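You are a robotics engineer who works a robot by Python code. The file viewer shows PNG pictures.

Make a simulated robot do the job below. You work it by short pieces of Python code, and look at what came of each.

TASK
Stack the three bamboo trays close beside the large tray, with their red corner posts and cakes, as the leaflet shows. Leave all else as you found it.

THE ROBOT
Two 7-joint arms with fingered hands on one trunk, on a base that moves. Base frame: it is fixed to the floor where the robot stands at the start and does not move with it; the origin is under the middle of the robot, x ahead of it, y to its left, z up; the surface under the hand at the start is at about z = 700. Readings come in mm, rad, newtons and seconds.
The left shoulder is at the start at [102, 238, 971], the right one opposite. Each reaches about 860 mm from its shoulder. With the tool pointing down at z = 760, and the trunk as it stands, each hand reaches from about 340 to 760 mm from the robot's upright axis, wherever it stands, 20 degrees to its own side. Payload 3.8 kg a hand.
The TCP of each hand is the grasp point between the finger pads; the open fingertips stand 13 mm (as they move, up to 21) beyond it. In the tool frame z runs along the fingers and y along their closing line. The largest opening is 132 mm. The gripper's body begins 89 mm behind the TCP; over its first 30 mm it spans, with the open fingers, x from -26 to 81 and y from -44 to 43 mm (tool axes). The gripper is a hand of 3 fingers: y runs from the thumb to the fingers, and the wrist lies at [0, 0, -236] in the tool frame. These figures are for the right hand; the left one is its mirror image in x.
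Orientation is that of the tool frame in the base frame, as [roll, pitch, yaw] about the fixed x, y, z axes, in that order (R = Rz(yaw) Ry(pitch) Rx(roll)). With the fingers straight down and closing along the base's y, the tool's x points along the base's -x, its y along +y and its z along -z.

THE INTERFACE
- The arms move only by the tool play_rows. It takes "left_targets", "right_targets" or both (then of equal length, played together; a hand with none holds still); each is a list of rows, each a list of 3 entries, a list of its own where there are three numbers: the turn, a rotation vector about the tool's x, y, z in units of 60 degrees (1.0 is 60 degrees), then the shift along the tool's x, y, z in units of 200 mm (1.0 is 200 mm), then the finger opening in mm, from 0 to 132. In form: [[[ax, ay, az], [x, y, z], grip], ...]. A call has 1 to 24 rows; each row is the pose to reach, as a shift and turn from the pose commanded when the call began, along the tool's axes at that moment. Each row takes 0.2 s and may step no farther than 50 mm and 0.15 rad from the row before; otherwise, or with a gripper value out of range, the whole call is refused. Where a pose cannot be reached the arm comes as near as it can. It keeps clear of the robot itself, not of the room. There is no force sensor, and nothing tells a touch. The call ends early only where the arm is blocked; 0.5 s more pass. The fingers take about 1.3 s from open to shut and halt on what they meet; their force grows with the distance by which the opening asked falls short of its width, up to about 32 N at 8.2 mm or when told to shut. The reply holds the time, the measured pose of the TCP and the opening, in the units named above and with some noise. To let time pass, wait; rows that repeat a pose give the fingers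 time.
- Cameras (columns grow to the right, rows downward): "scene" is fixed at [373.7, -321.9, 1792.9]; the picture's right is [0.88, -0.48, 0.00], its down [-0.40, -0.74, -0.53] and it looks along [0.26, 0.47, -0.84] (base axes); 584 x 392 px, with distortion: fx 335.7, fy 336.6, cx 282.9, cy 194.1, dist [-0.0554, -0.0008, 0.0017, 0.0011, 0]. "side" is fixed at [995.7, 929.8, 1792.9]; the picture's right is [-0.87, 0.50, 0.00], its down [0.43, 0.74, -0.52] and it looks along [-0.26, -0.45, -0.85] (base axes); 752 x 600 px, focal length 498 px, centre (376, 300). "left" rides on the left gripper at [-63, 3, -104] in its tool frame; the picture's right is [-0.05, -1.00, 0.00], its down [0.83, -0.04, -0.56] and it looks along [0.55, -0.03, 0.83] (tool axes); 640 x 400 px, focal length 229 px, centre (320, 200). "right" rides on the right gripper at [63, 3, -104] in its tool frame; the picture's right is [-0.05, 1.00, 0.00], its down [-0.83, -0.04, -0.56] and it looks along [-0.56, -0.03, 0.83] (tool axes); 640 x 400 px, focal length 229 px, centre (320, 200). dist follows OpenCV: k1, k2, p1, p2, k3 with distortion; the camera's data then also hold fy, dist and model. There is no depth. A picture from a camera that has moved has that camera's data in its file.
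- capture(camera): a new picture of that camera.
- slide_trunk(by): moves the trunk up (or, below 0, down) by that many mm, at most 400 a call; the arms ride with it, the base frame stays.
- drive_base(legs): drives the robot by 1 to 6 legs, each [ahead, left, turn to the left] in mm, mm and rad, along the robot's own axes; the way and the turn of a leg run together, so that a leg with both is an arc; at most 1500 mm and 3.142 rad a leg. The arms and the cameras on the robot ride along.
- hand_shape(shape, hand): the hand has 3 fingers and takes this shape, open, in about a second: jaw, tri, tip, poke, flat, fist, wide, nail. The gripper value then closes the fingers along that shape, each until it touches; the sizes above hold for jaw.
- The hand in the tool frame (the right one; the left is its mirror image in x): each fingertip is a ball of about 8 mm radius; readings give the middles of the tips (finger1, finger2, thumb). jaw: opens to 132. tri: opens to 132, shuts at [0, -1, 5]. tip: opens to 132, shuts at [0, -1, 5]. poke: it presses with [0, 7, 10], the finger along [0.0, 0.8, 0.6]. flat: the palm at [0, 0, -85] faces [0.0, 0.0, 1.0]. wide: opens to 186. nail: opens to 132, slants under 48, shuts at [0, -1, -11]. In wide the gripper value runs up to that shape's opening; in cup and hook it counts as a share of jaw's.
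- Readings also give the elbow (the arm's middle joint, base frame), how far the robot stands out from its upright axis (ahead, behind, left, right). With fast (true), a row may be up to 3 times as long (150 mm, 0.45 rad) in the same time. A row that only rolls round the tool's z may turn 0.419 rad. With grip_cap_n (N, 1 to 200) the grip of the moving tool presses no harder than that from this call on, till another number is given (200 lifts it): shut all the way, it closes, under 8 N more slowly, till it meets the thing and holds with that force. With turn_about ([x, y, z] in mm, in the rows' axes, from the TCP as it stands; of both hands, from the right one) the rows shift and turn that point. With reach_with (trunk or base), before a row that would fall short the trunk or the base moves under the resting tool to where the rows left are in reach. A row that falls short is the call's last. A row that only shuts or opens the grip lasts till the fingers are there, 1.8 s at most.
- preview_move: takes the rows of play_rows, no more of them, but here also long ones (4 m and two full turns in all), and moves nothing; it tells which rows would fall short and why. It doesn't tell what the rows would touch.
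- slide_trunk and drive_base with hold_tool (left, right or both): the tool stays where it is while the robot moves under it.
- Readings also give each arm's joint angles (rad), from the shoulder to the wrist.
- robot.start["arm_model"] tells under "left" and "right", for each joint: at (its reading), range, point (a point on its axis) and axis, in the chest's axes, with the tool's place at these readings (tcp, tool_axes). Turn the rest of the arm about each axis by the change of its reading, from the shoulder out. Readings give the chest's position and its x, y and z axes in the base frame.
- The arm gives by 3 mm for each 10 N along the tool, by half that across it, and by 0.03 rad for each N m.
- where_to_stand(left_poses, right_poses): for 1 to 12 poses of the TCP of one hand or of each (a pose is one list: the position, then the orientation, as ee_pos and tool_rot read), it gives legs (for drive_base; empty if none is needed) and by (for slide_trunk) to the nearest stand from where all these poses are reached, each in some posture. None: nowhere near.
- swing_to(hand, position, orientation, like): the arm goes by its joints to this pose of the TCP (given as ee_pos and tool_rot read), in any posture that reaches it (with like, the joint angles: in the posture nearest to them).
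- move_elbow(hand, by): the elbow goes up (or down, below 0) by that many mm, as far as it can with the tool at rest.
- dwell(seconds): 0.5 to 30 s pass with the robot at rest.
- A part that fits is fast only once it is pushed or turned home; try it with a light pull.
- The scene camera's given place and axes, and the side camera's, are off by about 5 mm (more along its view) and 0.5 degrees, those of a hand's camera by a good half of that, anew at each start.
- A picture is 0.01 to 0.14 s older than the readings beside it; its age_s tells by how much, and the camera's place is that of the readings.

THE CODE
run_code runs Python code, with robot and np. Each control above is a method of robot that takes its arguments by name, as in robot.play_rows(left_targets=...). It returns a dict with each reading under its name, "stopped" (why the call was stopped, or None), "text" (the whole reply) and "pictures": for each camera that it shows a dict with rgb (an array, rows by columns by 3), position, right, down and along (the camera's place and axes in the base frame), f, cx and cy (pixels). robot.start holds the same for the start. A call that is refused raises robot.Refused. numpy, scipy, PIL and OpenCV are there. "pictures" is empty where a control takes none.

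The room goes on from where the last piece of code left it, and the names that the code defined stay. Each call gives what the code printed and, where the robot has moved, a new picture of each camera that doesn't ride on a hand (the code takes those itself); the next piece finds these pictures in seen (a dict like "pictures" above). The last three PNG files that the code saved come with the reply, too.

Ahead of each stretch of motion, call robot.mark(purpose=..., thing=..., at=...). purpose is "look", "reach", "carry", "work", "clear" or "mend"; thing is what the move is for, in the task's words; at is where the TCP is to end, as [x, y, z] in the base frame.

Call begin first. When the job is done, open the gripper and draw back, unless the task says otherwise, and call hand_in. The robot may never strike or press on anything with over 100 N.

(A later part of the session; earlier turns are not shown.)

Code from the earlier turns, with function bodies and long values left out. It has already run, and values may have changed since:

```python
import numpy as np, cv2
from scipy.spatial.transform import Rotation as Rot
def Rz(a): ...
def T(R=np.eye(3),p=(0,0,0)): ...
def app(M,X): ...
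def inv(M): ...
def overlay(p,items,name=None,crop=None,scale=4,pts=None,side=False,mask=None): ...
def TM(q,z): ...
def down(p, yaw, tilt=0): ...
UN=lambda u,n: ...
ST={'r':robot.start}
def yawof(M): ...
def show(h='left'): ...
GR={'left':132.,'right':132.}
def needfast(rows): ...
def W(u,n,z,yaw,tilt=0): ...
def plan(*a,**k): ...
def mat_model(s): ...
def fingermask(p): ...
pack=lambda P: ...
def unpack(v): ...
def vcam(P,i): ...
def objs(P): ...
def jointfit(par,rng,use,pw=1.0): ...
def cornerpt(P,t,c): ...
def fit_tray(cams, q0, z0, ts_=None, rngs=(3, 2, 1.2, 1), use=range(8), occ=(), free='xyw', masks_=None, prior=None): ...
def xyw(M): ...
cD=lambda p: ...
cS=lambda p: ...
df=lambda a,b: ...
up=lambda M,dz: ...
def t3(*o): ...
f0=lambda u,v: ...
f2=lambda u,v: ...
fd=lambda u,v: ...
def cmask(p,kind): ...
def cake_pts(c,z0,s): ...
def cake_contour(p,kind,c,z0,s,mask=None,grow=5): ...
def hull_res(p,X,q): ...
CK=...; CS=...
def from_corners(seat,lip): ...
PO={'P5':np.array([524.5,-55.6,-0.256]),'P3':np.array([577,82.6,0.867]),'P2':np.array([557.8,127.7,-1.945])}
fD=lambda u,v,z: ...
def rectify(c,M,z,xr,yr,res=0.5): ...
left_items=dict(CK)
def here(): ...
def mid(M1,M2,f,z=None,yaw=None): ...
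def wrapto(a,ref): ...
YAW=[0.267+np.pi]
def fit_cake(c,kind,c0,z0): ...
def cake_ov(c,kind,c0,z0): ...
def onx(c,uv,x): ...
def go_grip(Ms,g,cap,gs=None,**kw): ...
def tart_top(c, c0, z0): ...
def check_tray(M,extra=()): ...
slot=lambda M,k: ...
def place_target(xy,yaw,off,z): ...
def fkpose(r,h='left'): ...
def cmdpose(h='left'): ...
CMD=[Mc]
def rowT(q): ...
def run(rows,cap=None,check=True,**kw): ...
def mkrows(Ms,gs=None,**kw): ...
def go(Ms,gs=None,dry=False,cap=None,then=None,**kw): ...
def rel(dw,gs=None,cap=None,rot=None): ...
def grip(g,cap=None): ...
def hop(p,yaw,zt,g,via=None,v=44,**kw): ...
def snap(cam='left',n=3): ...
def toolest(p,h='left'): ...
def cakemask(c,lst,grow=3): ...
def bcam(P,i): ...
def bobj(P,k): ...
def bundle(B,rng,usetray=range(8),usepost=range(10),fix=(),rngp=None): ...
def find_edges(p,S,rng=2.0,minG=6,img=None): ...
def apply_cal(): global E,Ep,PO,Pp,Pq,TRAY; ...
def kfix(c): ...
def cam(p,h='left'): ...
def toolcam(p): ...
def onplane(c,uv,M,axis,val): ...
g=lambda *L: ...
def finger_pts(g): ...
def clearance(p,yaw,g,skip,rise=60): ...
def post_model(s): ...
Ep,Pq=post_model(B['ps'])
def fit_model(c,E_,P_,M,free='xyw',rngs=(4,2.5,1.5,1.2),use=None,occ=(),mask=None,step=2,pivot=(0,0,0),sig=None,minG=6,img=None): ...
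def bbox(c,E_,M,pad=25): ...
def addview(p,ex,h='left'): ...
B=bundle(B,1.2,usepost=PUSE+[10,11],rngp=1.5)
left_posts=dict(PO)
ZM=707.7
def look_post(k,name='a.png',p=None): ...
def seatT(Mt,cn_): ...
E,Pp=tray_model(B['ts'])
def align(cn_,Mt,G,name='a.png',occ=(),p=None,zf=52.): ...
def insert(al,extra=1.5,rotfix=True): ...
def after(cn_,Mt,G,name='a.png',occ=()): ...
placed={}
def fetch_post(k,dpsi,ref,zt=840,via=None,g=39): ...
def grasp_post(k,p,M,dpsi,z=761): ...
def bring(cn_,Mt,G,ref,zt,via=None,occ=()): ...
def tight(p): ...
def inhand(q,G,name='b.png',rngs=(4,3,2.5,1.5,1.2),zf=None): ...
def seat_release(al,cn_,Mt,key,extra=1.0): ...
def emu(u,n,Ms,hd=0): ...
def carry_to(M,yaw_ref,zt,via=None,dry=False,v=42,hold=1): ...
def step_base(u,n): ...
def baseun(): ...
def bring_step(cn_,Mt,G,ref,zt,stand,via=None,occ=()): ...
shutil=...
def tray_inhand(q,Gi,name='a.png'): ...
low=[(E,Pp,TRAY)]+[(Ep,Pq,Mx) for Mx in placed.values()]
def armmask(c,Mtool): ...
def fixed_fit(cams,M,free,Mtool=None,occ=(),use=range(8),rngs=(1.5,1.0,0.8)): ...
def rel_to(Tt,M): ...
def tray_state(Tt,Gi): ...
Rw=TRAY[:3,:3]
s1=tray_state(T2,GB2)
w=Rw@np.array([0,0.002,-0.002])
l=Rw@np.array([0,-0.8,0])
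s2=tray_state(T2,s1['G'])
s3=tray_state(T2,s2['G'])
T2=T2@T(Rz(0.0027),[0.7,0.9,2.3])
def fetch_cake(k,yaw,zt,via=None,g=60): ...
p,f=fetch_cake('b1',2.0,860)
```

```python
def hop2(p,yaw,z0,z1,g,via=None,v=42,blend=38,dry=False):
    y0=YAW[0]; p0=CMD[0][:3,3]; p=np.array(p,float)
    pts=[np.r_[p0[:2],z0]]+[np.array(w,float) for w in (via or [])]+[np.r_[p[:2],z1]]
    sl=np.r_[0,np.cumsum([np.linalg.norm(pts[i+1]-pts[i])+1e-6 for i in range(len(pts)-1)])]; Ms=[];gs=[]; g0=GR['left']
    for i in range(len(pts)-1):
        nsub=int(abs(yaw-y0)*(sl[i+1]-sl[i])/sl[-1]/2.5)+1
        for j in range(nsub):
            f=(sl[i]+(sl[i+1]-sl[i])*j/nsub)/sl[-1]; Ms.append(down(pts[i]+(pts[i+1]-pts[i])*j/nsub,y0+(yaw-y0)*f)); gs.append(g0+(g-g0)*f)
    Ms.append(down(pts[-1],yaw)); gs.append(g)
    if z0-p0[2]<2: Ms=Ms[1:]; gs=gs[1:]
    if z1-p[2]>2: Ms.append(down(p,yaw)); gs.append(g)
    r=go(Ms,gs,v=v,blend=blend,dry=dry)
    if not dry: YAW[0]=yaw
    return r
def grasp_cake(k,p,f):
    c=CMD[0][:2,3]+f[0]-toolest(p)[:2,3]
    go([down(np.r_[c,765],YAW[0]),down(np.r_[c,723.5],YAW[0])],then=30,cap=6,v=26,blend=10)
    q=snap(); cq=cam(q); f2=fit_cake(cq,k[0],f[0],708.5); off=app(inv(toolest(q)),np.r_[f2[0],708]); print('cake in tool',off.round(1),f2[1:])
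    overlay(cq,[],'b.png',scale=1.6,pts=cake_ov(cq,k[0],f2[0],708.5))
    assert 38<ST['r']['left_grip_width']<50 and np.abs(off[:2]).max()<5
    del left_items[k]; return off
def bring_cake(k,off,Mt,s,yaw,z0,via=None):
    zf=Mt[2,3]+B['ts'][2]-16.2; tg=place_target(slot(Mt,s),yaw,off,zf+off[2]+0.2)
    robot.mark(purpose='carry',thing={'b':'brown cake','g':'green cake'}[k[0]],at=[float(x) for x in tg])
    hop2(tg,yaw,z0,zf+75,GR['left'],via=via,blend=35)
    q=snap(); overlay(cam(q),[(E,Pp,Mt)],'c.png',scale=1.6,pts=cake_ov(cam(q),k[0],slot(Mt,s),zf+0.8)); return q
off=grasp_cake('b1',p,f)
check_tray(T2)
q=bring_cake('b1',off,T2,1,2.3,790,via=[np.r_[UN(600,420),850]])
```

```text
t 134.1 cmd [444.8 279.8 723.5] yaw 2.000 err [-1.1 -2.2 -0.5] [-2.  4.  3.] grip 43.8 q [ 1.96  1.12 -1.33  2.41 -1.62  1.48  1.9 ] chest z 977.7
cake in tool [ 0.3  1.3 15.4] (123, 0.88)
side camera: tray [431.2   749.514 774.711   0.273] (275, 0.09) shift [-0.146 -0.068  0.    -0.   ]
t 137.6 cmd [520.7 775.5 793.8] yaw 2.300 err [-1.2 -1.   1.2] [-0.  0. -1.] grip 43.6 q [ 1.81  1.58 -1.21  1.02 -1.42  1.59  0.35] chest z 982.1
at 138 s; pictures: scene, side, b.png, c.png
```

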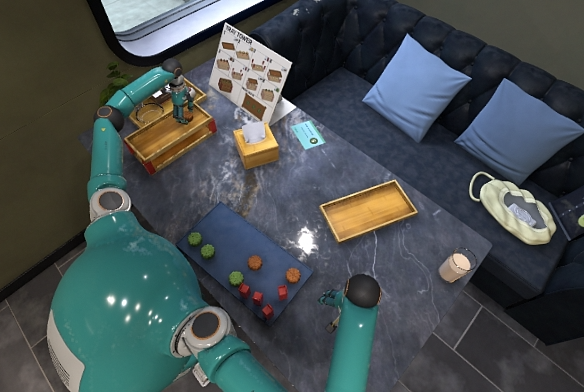

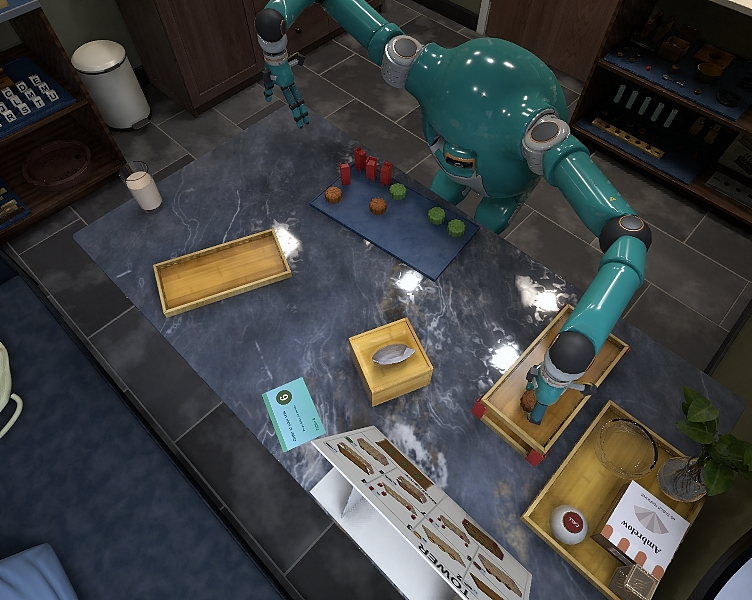

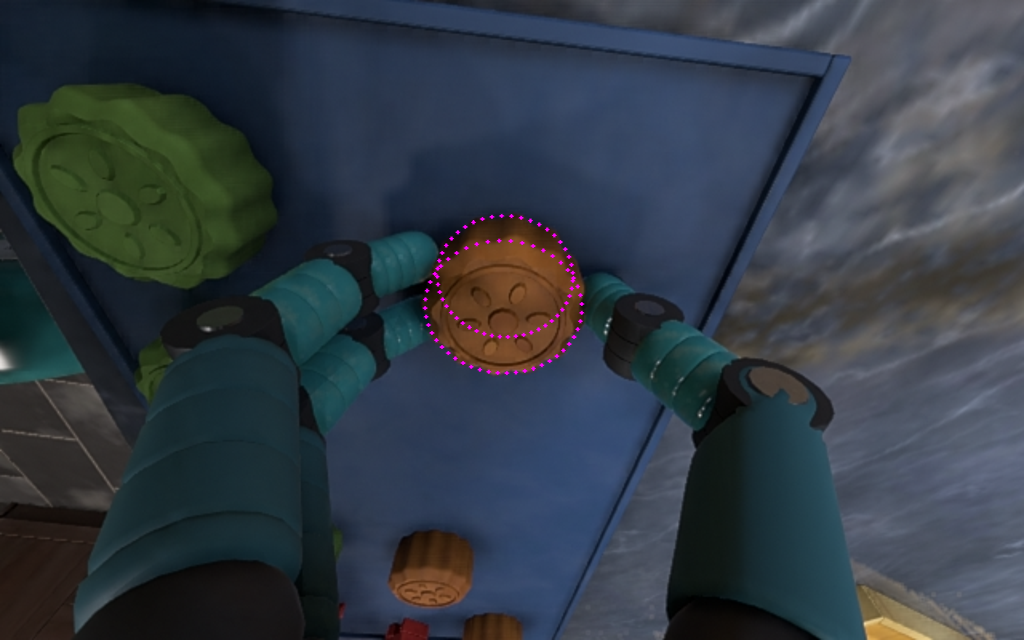

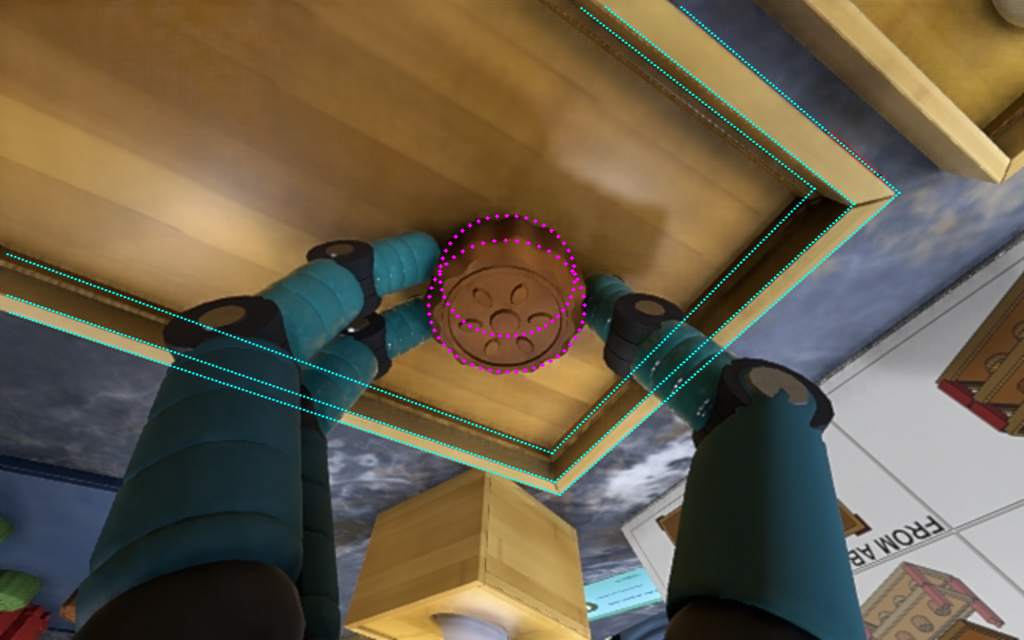

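```python
def release_cake(k):
    robot.mark(purpose='clear',thing={'b':'brown cake','g':'green cake'}[k[0]],at=[float(x) for x in CMD[0][:3,3]]); grip(60)
def fetch_cake(k,yaw,z0,z1,via=None,g=60):
    robot.mark(purpose='reach',thing={'b':'brown cake','g':'green cake'}[k[0]],at=[float(CK[k][0]),float(CK[k][1]),723.5])
    hop2(np.r_[CK[k],785],yaw,z0,z1,g,via=via,blend=35)
    p=snap(); c=cam(p); f=fit_cake(c,k[0],CK[k],708.5); print(k,f,CK[k])
    overlay(c,[(Ep,Pq,TM(v,ZM)) for v in left_posts.values()],'a.png',scale=1.6,pts=cake_ov(c,k[0],f[0],708.5))
    assert np.linalg.norm(f[0]-CK[k])<5 and f[1]>100
    return p,f
release_cake('b1')
p,f=fetch_cake('b2',0.8,858,820,via=[np.r_[UN(600,420),856]])
off=grasp_cake('b2',p,f)
q=bring_cake('b2',off,T2,0,2.2,810,via=[np.r_[UN(560,400),852]])
```

```text
t 138.8 cmd [520.7 775.5 793.8] yaw 2.300 err [-0.3  0.2 -0.3] [ 0. -0. -1.] grip 61.8 q [ 1.81  1.58 -1.21  1.02 -1.42  1.59  0.35] chest z 982.0
t 143.3 cmd [493.9  82.8 785. ] yaw 0.800 err [ 0.8 -1.6 -0.3] [-4.  0.  1.] grip 60.0 q [ 2.23  0.48 -1.29  1.92 -1.47  1.58  0.89] chest z 978.5
b2 (array([494.009,  85.213]), 201, 0.71) [493.911  82.783]
t 145.4 cmd [493.7  86.2 723.5] yaw 0.800 err [ 0.1 -3.   0.8] [-3.  2.  1.] grip 43.5 q [ 2.13  0.46 -1.38  1.93 -1.6   1.52  0.89] chest z 978.5
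cake in tool [ 0.8  2.  16.1] (132, 1.05)
t 149.9 cmd [432.5 751.4 794.5] yaw 2.200 err [ 0.2 -1.1  0.4] [ 1. -3.  1.] grip 43.4 q [ 1.65  1.92 -1.19  1.47 -1.28  1.46  0.35] chest z 976.6
at 150 s; pictures: scene, side, a.png, b.png, c.png
```

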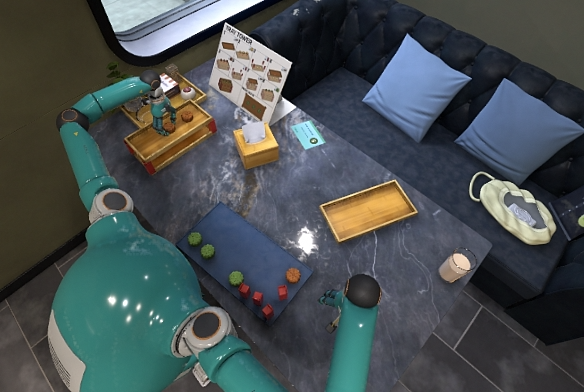

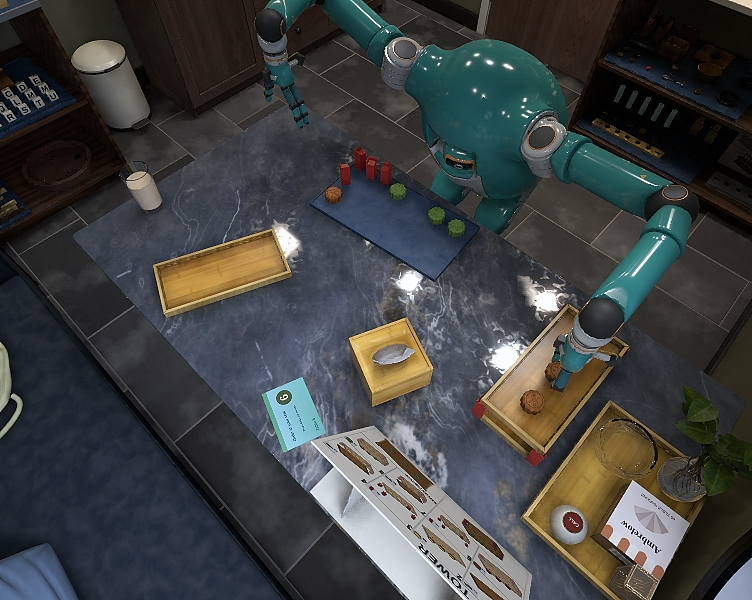

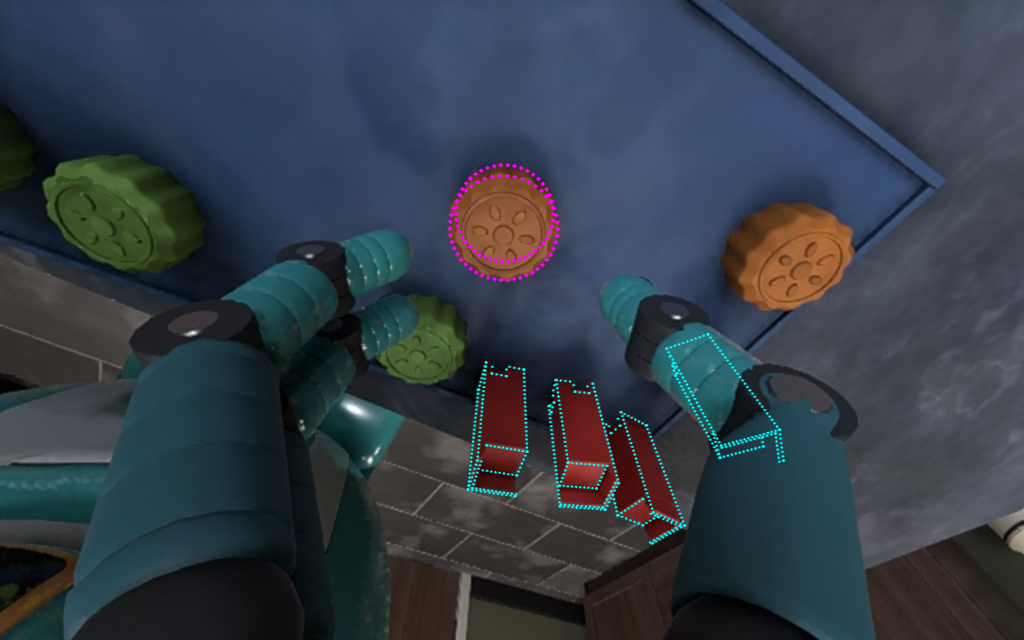

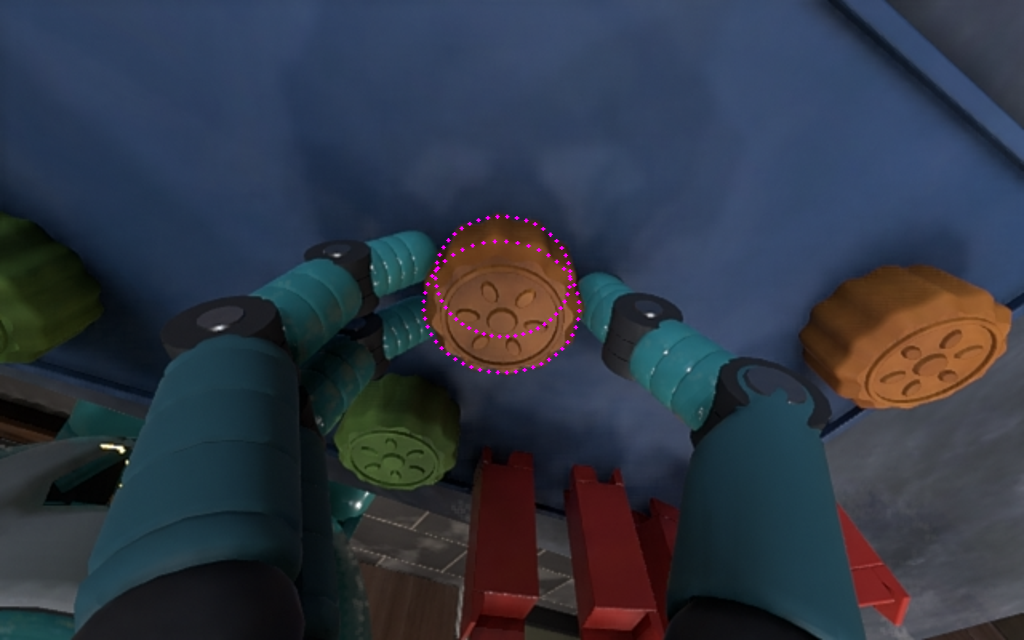

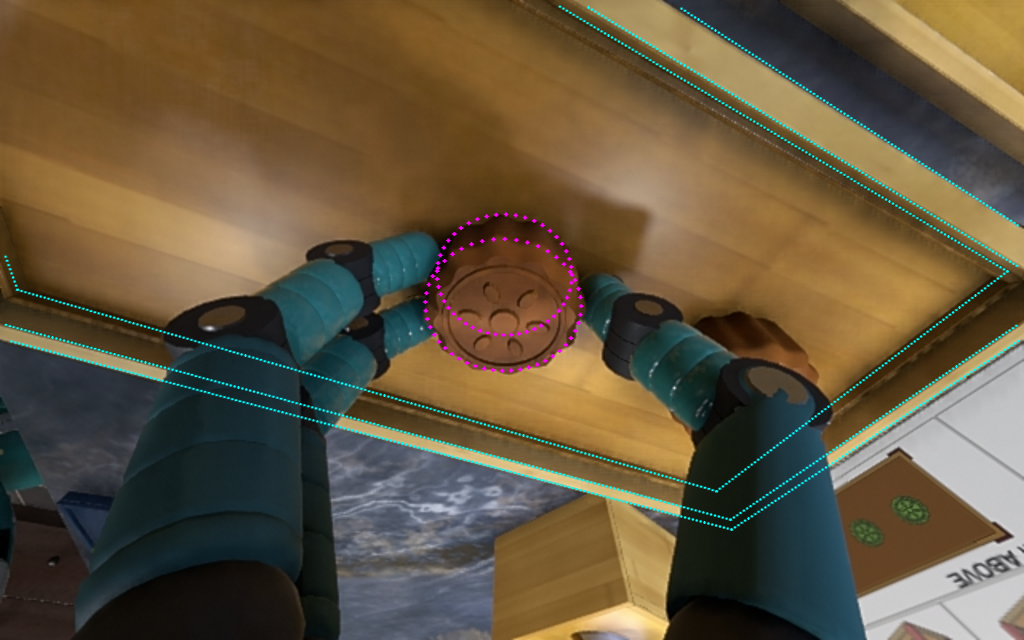

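```python
release_cake('b2')
Mc=cmdpose(); print('cmd check',(Mc[:3,3]-CMD[0][:3,3]).round(2),Rot.from_matrix(Mc[:3,:3]@CMD[0][:3,:3].T).as_rotvec()*1000); CMD[0]=Mc
p,f=fetch_cake('b3',0.7,858,825,via=[np.r_[UN(570,400),856]])
off=grasp_cake('b3',p,f)
q=bring_cake('b3',off,T2,-1,2.2,820,via=[np.r_[UN(540,380),852]])
```

```text
t 151.4 cmd [432.5 751.4 794.5] yaw 2.200 err [ 0.4 -1.4  0.3] [-0. -3.  4.] grip 60.0 q [ 1.65  1.92 -1.19  1.47 -1.28  1.46  0.35] chest z 976.5
cmd check [-0.11 -0.85 -0.06] [ 0.06   0.113 -0.278]
t 156.4 cmd [584.5 -17.8 785. ] yaw 0.700 err [1.4 0.1 0.9] [ 0.  4. -0.] grip 60.0 q [ 2.26  0.11 -1.24  1.24 -1.56  1.65  0.47] chest z 979.4
b3 (array([582.857, -16.388]), 185, 0.75) [584.51  -17.823]
t 158.4 cmd [582.2 -16.5 723.5] yaw 0.700 err [0.8 0.1 1.4] [-2. -0.  4.] grip 45.6 q [ 2.17  0.1  -1.31  1.26 -1.63  1.57  0.49] chest z 979.4
cake in tool [-0.9  0.8 16.4] (138, 1.01)
t 163.5 cmd [343.9 724.5 794.8] yaw 2.200 err [-0.7  0.1  1.8] [1. 2. 2.] grip 43.7 q [ 1.67  2.22 -1.34  1.78 -1.2   1.32  0.34] chest z 978.2
at 163 s; pictures: scene, side, a.png, b.png, c.png
```

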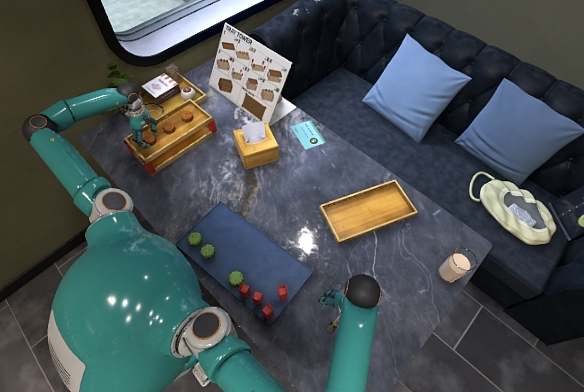

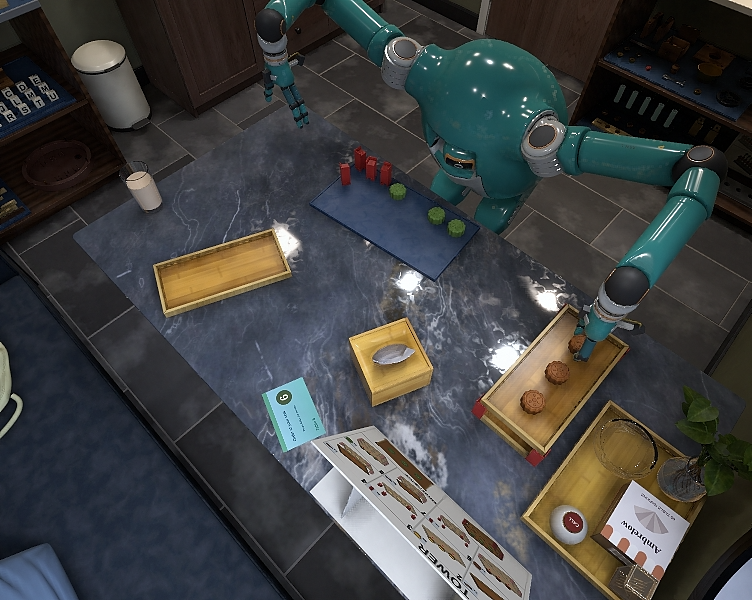

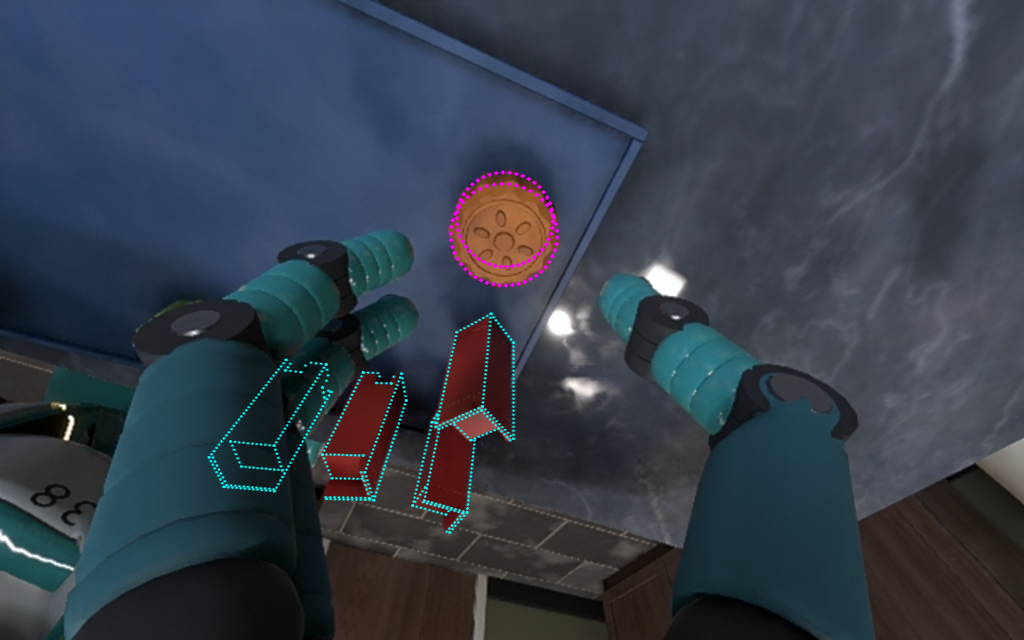

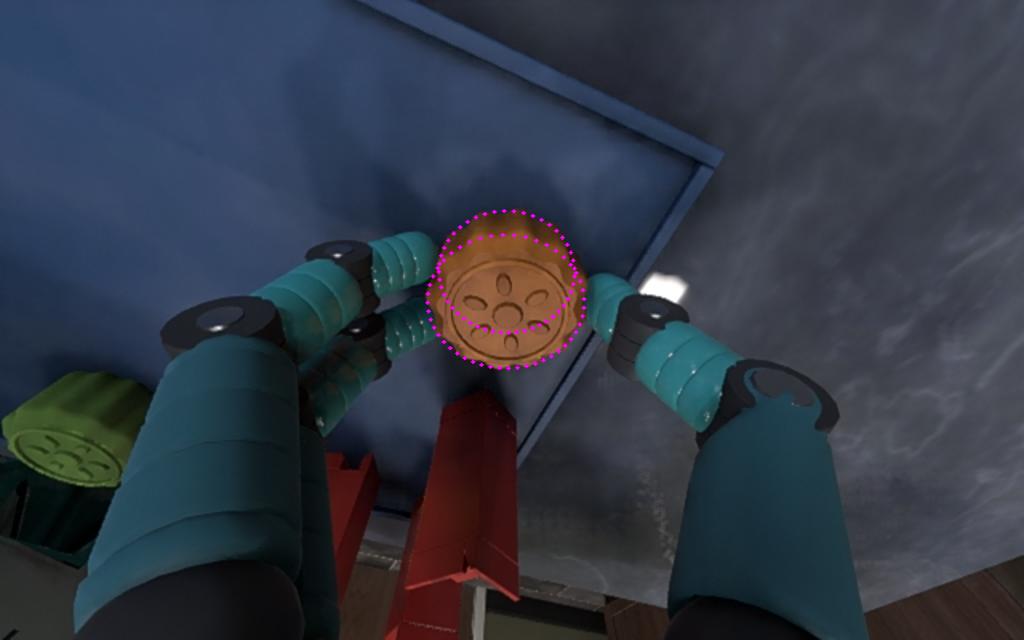

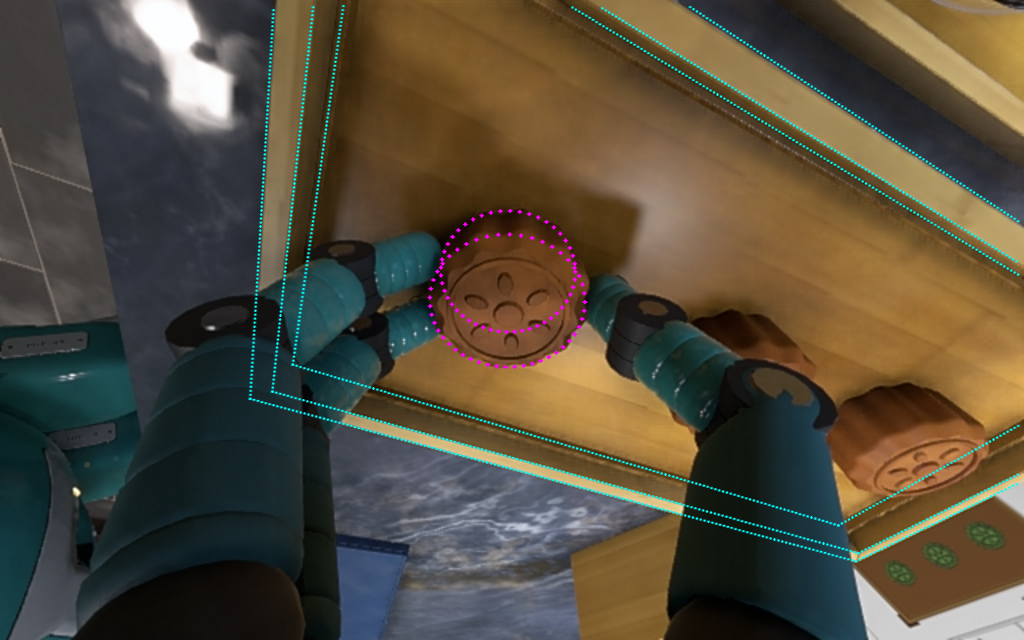

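```python
robot.mark(purpose='clear',thing='brown cake',at=[344,725,794])
rel([[0,0,-1.2],[0,0,-1.2]],[GR['left'],60])
def fetch_post(k,dpsi,ref,z0,z1=835,via=None,g=39):
    robot.mark(purpose='reach',thing='red corner post',at=[float(left_posts[k][0]),float(left_posts[k][1]),761])
    hop2(np.r_[left_posts[k][:2],802],wrapto(left_posts[k][2]+dpsi,ref),z0,z1,g,via=via,blend=38,v=45)
    p,M=look_post(k)
    print('clearance',clearance(np.r_[M[:2,3],761],xyw(M)[3]+dpsi,g,k)); return p,M
p,M=fetch_post('P6',np.pi,-0.96,858,via=[np.r_[UN(530,380),856],np.r_[UN(490,80),842]])
```

```text
t 165.2 cmd [343.9 724.5 793.6] yaw 2.200 err [-1.2 -0.4 -0. ] [2. 4. 2.] grip 63.1 q [ 1.66  2.22 -1.34  1.78 -1.21  1.32  0.34] chest z 978.2
t 170.5 cmd [420.7   6.5 802. ] yaw -0.963 err [1.4 2.  0.1] [5. 4. 3.] grip 39.7 q [ 2.27  0.22 -1.19  1.9  -1.47  1.68 -0.62] chest z 976.9
P6 [419.341   5.827 708.466   2.152] {'n': 127, 'med': 0.22, 'd': array([  0.2 ,   1.46,   0.77, -26.74]), 'sd': array([0.12, 0.04, 0.26, 3.85])}
clearance (19.5, 'P7')
at 170 s; pictures: scene, side, a.png
```

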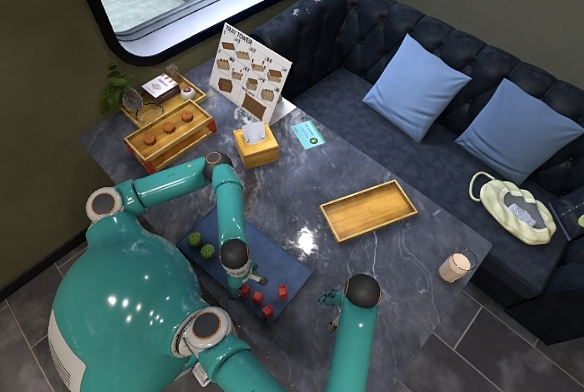

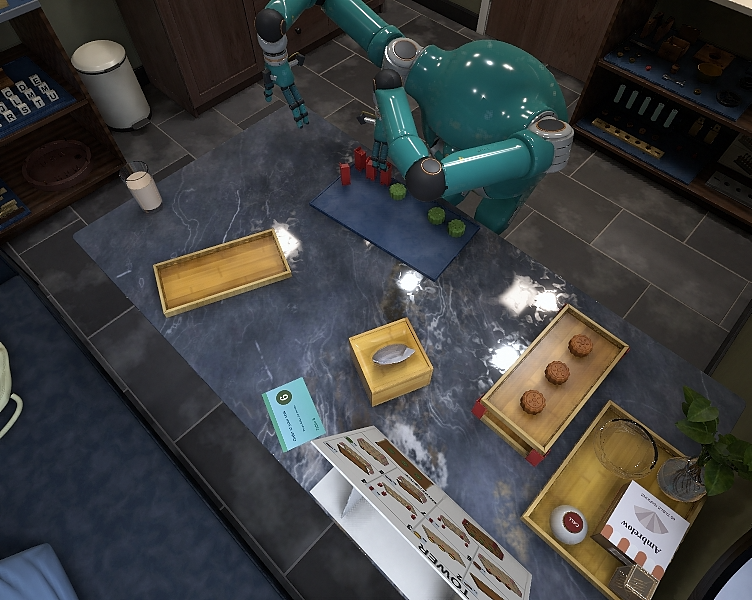

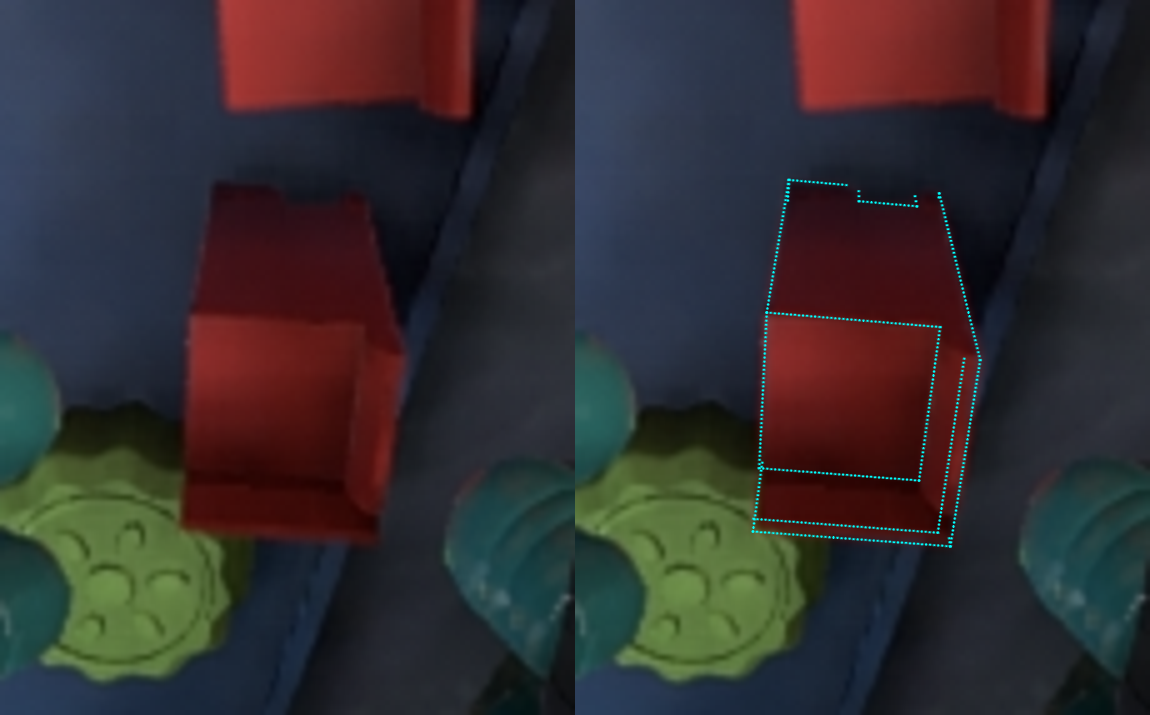

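```python
def carry2(M,yaw_ref,z0,z1,via=None,dry=False,v=44,hold=1):
    y0=YAW[0]; yaw=wrapto(yawof(M),yaw_ref); p0=CMD[0][:3,3]; p=M[:3,3]; tilt=inv(down(p,yaw))@M
    pts=[np.r_[p0[:2],z0]]+[np.array(w,float) for w in (via or [])]+[np.r_[p[:2],z1]]
    sl=np.r_[0,np.cumsum([np.linalg.norm(pts[i+1]-pts[i])+1e-6 for i in range(len(pts)-1)])]; Ms=[]
    for i in range(len(pts)-1):
        nsub=int(abs(yaw-y0)*(sl[i+1]-sl[i])/sl[-1]/2.5)+1
        for j in range(nsub):
            f=(sl[i]+(sl[i+1]-sl[i])*j/nsub)/sl[-1]; Ms.append(down(pts[i]+(pts[i+1]-pts[i])*j/nsub,y0+(yaw-y0)*f))
    Ms.append(down(pts[-1],yaw)@tilt)
    if z0-p0[2]<2: Ms=Ms[1:]
    if z1-p[2]>2: Ms.append(M)
    rows=mkrows(Ms,GR['left'],v=v,blend=35)
    if len(rows)+hold>24: rows=mkrows(Ms,GR['left'],N=24-hold,blend=35)
    rows+=[rows[-1]]*hold
    if dry: print(len(rows),needfast(rows),robot.preview_move(left_targets=rows)['text']); return
    r=run(rows); YAW[0]=yaw; return r
def bring2(cn_,Mt,G,ref,z0,z1,via=None):
    tgt=seatT(Mt,cn_)@inv(G)
    robot.mark(purpose='carry',thing='red corner post',at=[float(x) for x in tgt[:3,3]])
    carry2(up(tgt,15),ref,z0,z1,via=via)
    return align(cn_,Mt,G,zf=G[2,3]-0.5,occ=list(placed.values()))
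M[:2,3]=0.7*M[:2,3]+0.3*PO['P6'][:2]
q,G=grasp_post('P6',p,M,np.pi)
T2c=check_tray(T2)
al=bring2('nr',T2,G,0.27,850,892,via=[np.r_[UN(500,80),865],np.r_[UN(510,350),890]])
```

```text
t 172.6 cmd [418.8   4.8 761. ] yaw -0.989 err [ 0.6 -0.6  0. ] [ 2.  2. -0.] grip 21.0 q [ 2.21  0.19 -1.27  1.91 -1.55  1.62 -0.64] chest z 976.8
in hand: grip point [0.88 0.31 3.93] foot [ 1.17  1.03 51.92] (free depth 51.9) axis [-0.006 -0.015] x [ 1.    -0.021] 210 0.19
foot depth: picture 51.9, readings 53.6
in hand: grip point [1.39 0.3  5.16] foot [ 1.67  1.02 53.16] (free depth 51.9) axis [-0.006 -0.015] x [ 1.    -0.021] 210 0.19
side camera: tray [431.182 749.481 774.711   0.273] (275, 0.08) shift [-0.163 -0.102  0.     0.   ]
t 176.9 cmd [300.7 636.9 853.6] yaw 0.251 err [-0.2  0.8  0.2] [-2.  2.  0.] grip 20.1 q [ 1.85  2.44 -1.27  2.12 -1.14  1.49 -1.44] chest z 977.2
in hand: grip point [1.29 0.15 4.66] foot [ 0.71  0.67 52.66] (free depth 53.6) axis [ 0.012 -0.011] x [ 1.    -0.026] 217 0.22
tray {'n': 257, 'med': 0.52, 'd': array([ 0.47, -0.1 ,  1.49]), 'sd': array([0.1 , 0.06, 0.97])}
post - seat (tray axes): [ 0.21  0.07 15.85] mm, rot [ -7. -16.   1.] mrad
at 177 s; pictures: scene, side, b.png, a.png
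```

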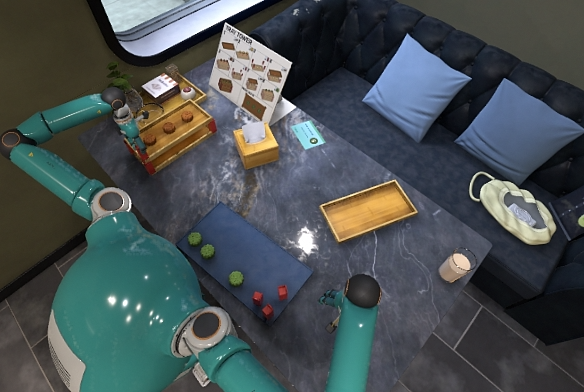

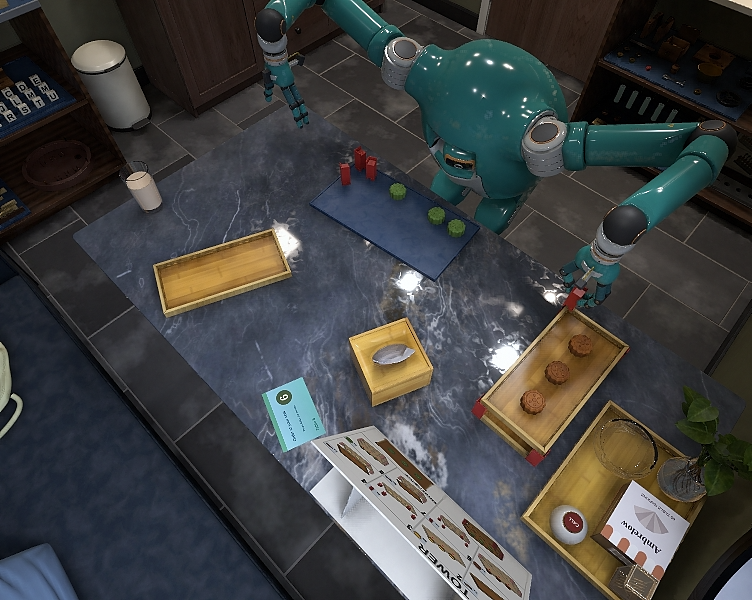

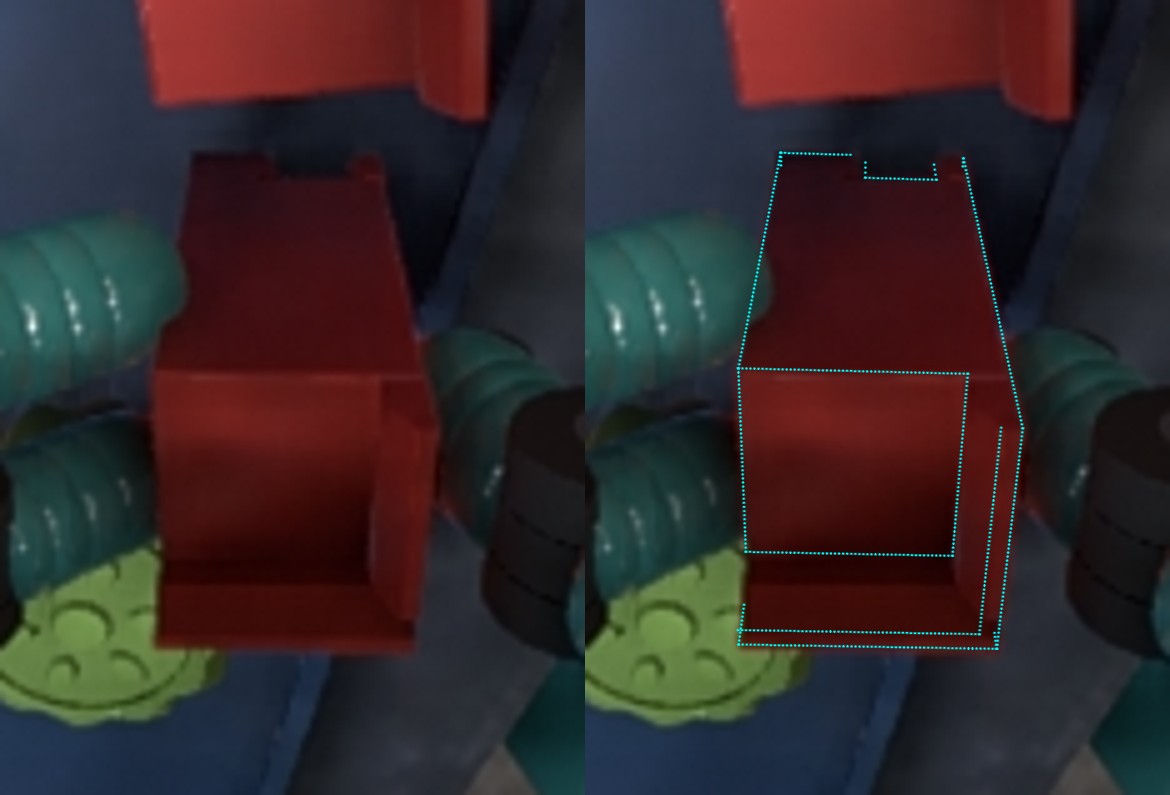

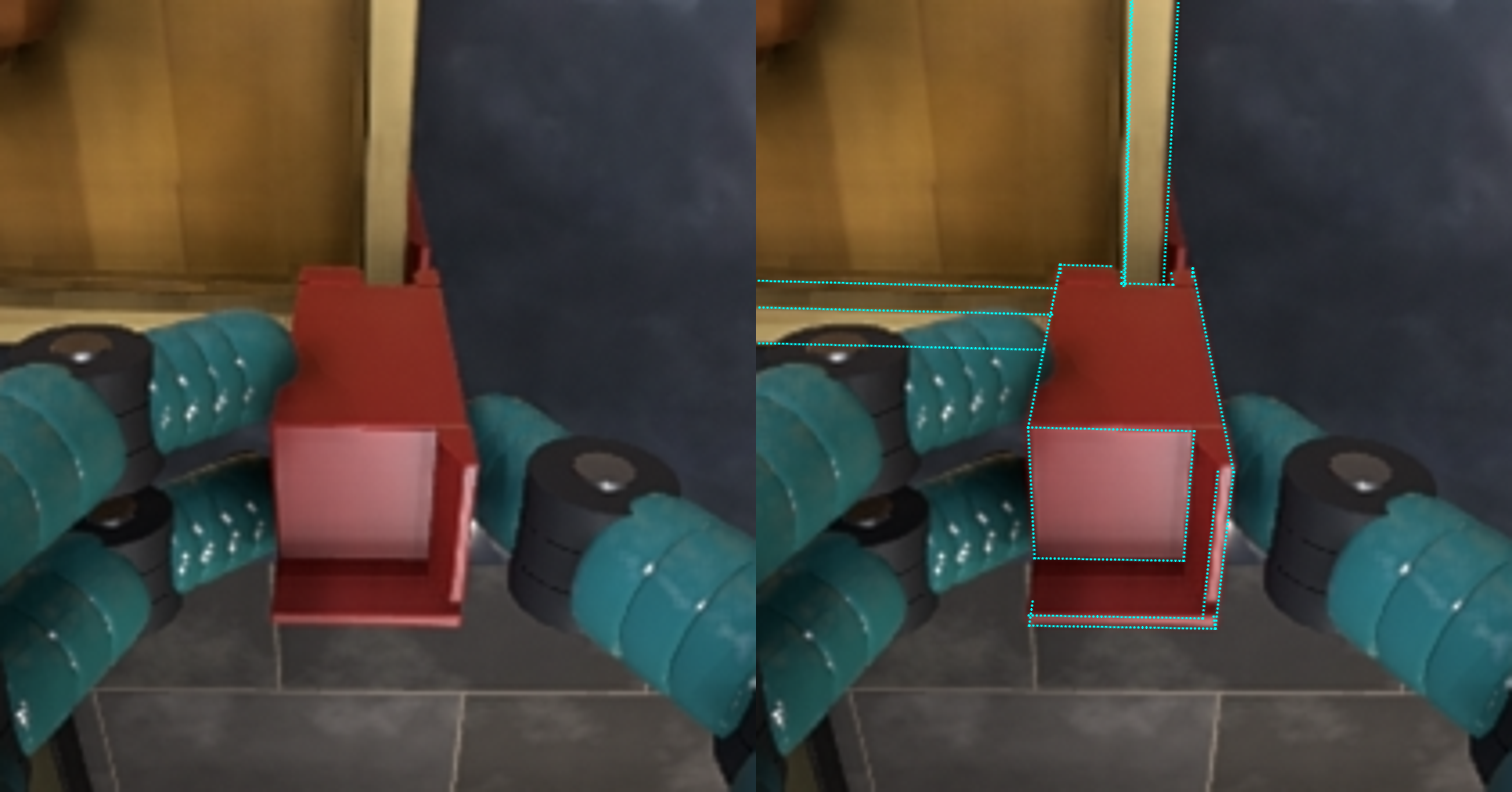

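```python
al['err'][1]-=0.3
a2=seat_release(al,'nr',T2,'nr2')
if 'nr2' in placed:
    shutil.copy('a.png','c.png')
    p,M=fetch_post('P5',-np.pi/2,-1.83,912,via=[np.r_[UN(520,300),900],np.r_[UN(520,-20),850]])
```

```text
t 178.0 cmd [300.3 636.9 836.7] yaw 0.250 err [ 0.1 -0.5  0.7] [-0.  2.  2.] grip 20.1 q [ 1.83  2.44 -1.31  2.14 -1.17  1.43 -1.44] chest z 977.3
in hand: grip point [1.47 0.08 4.67] foot [ 0.82  0.82 52.66] (free depth 53.7) axis [ 0.014 -0.015] x [ 1.    -0.025] 216 0.25
tray {'n': 258, 'med': 0.53, 'd': array([ 1.48, -0.62,  9.57]), 'sd': array([0.14, 0.06, 1.18])}
post - seat (tray axes): [-1.23  0.2  -0.76] mm, rot [ -1. -18.  -6.] mrad
in hand: grip point [1.69 0.14 5.66] foot [ 1.11  0.65 53.65] (free depth 53.7) axis [ 0.012 -0.01 ] x [ 1.    -0.026] 217 0.21
in hand: grip point [2.03 0.04 5.8 ] foot [ 1.71  0.7  53.8 ] (free depth 53.8) axis [ 0.007 -0.014] x [ 1.    -0.028] 216 0.24
t 179.1 cmd [300.3 636.9 836.7] yaw 0.250 err [-0.1 -0.4  0.2] [-0.  2.  2.] grip 40.5 q [ 1.83  2.44 -1.31  2.14 -1.17  1.43 -1.44] chest z 977.2
released post - seat [-1.77  0.07 -0.68] yaw 0.001 155 0.32 tray shift [ 1.35 -0.49  7.76]
t 183.6 cmd [523.1 -55.7 802. ] yaw -1.827 err [-1.1  0.2 -0.5] [-3. -2. -4.] grip 39.1 q [ 2.33  0.05 -1.22  1.36 -1.52  1.66 -1.86] chest z 977.1
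P5 [523.747 -55.844 707.972  -0.276] {'n': 140, 'med': 0.17, 'd': array([  0.64,  -0.01,   0.27, -19.29]), 'sd': array([0.03, 0.11, 0.23, 3.62])}
clearance (14.4, 'P7')
at 184 s; pictures: scene, side, b.png, c.png, a.png
```

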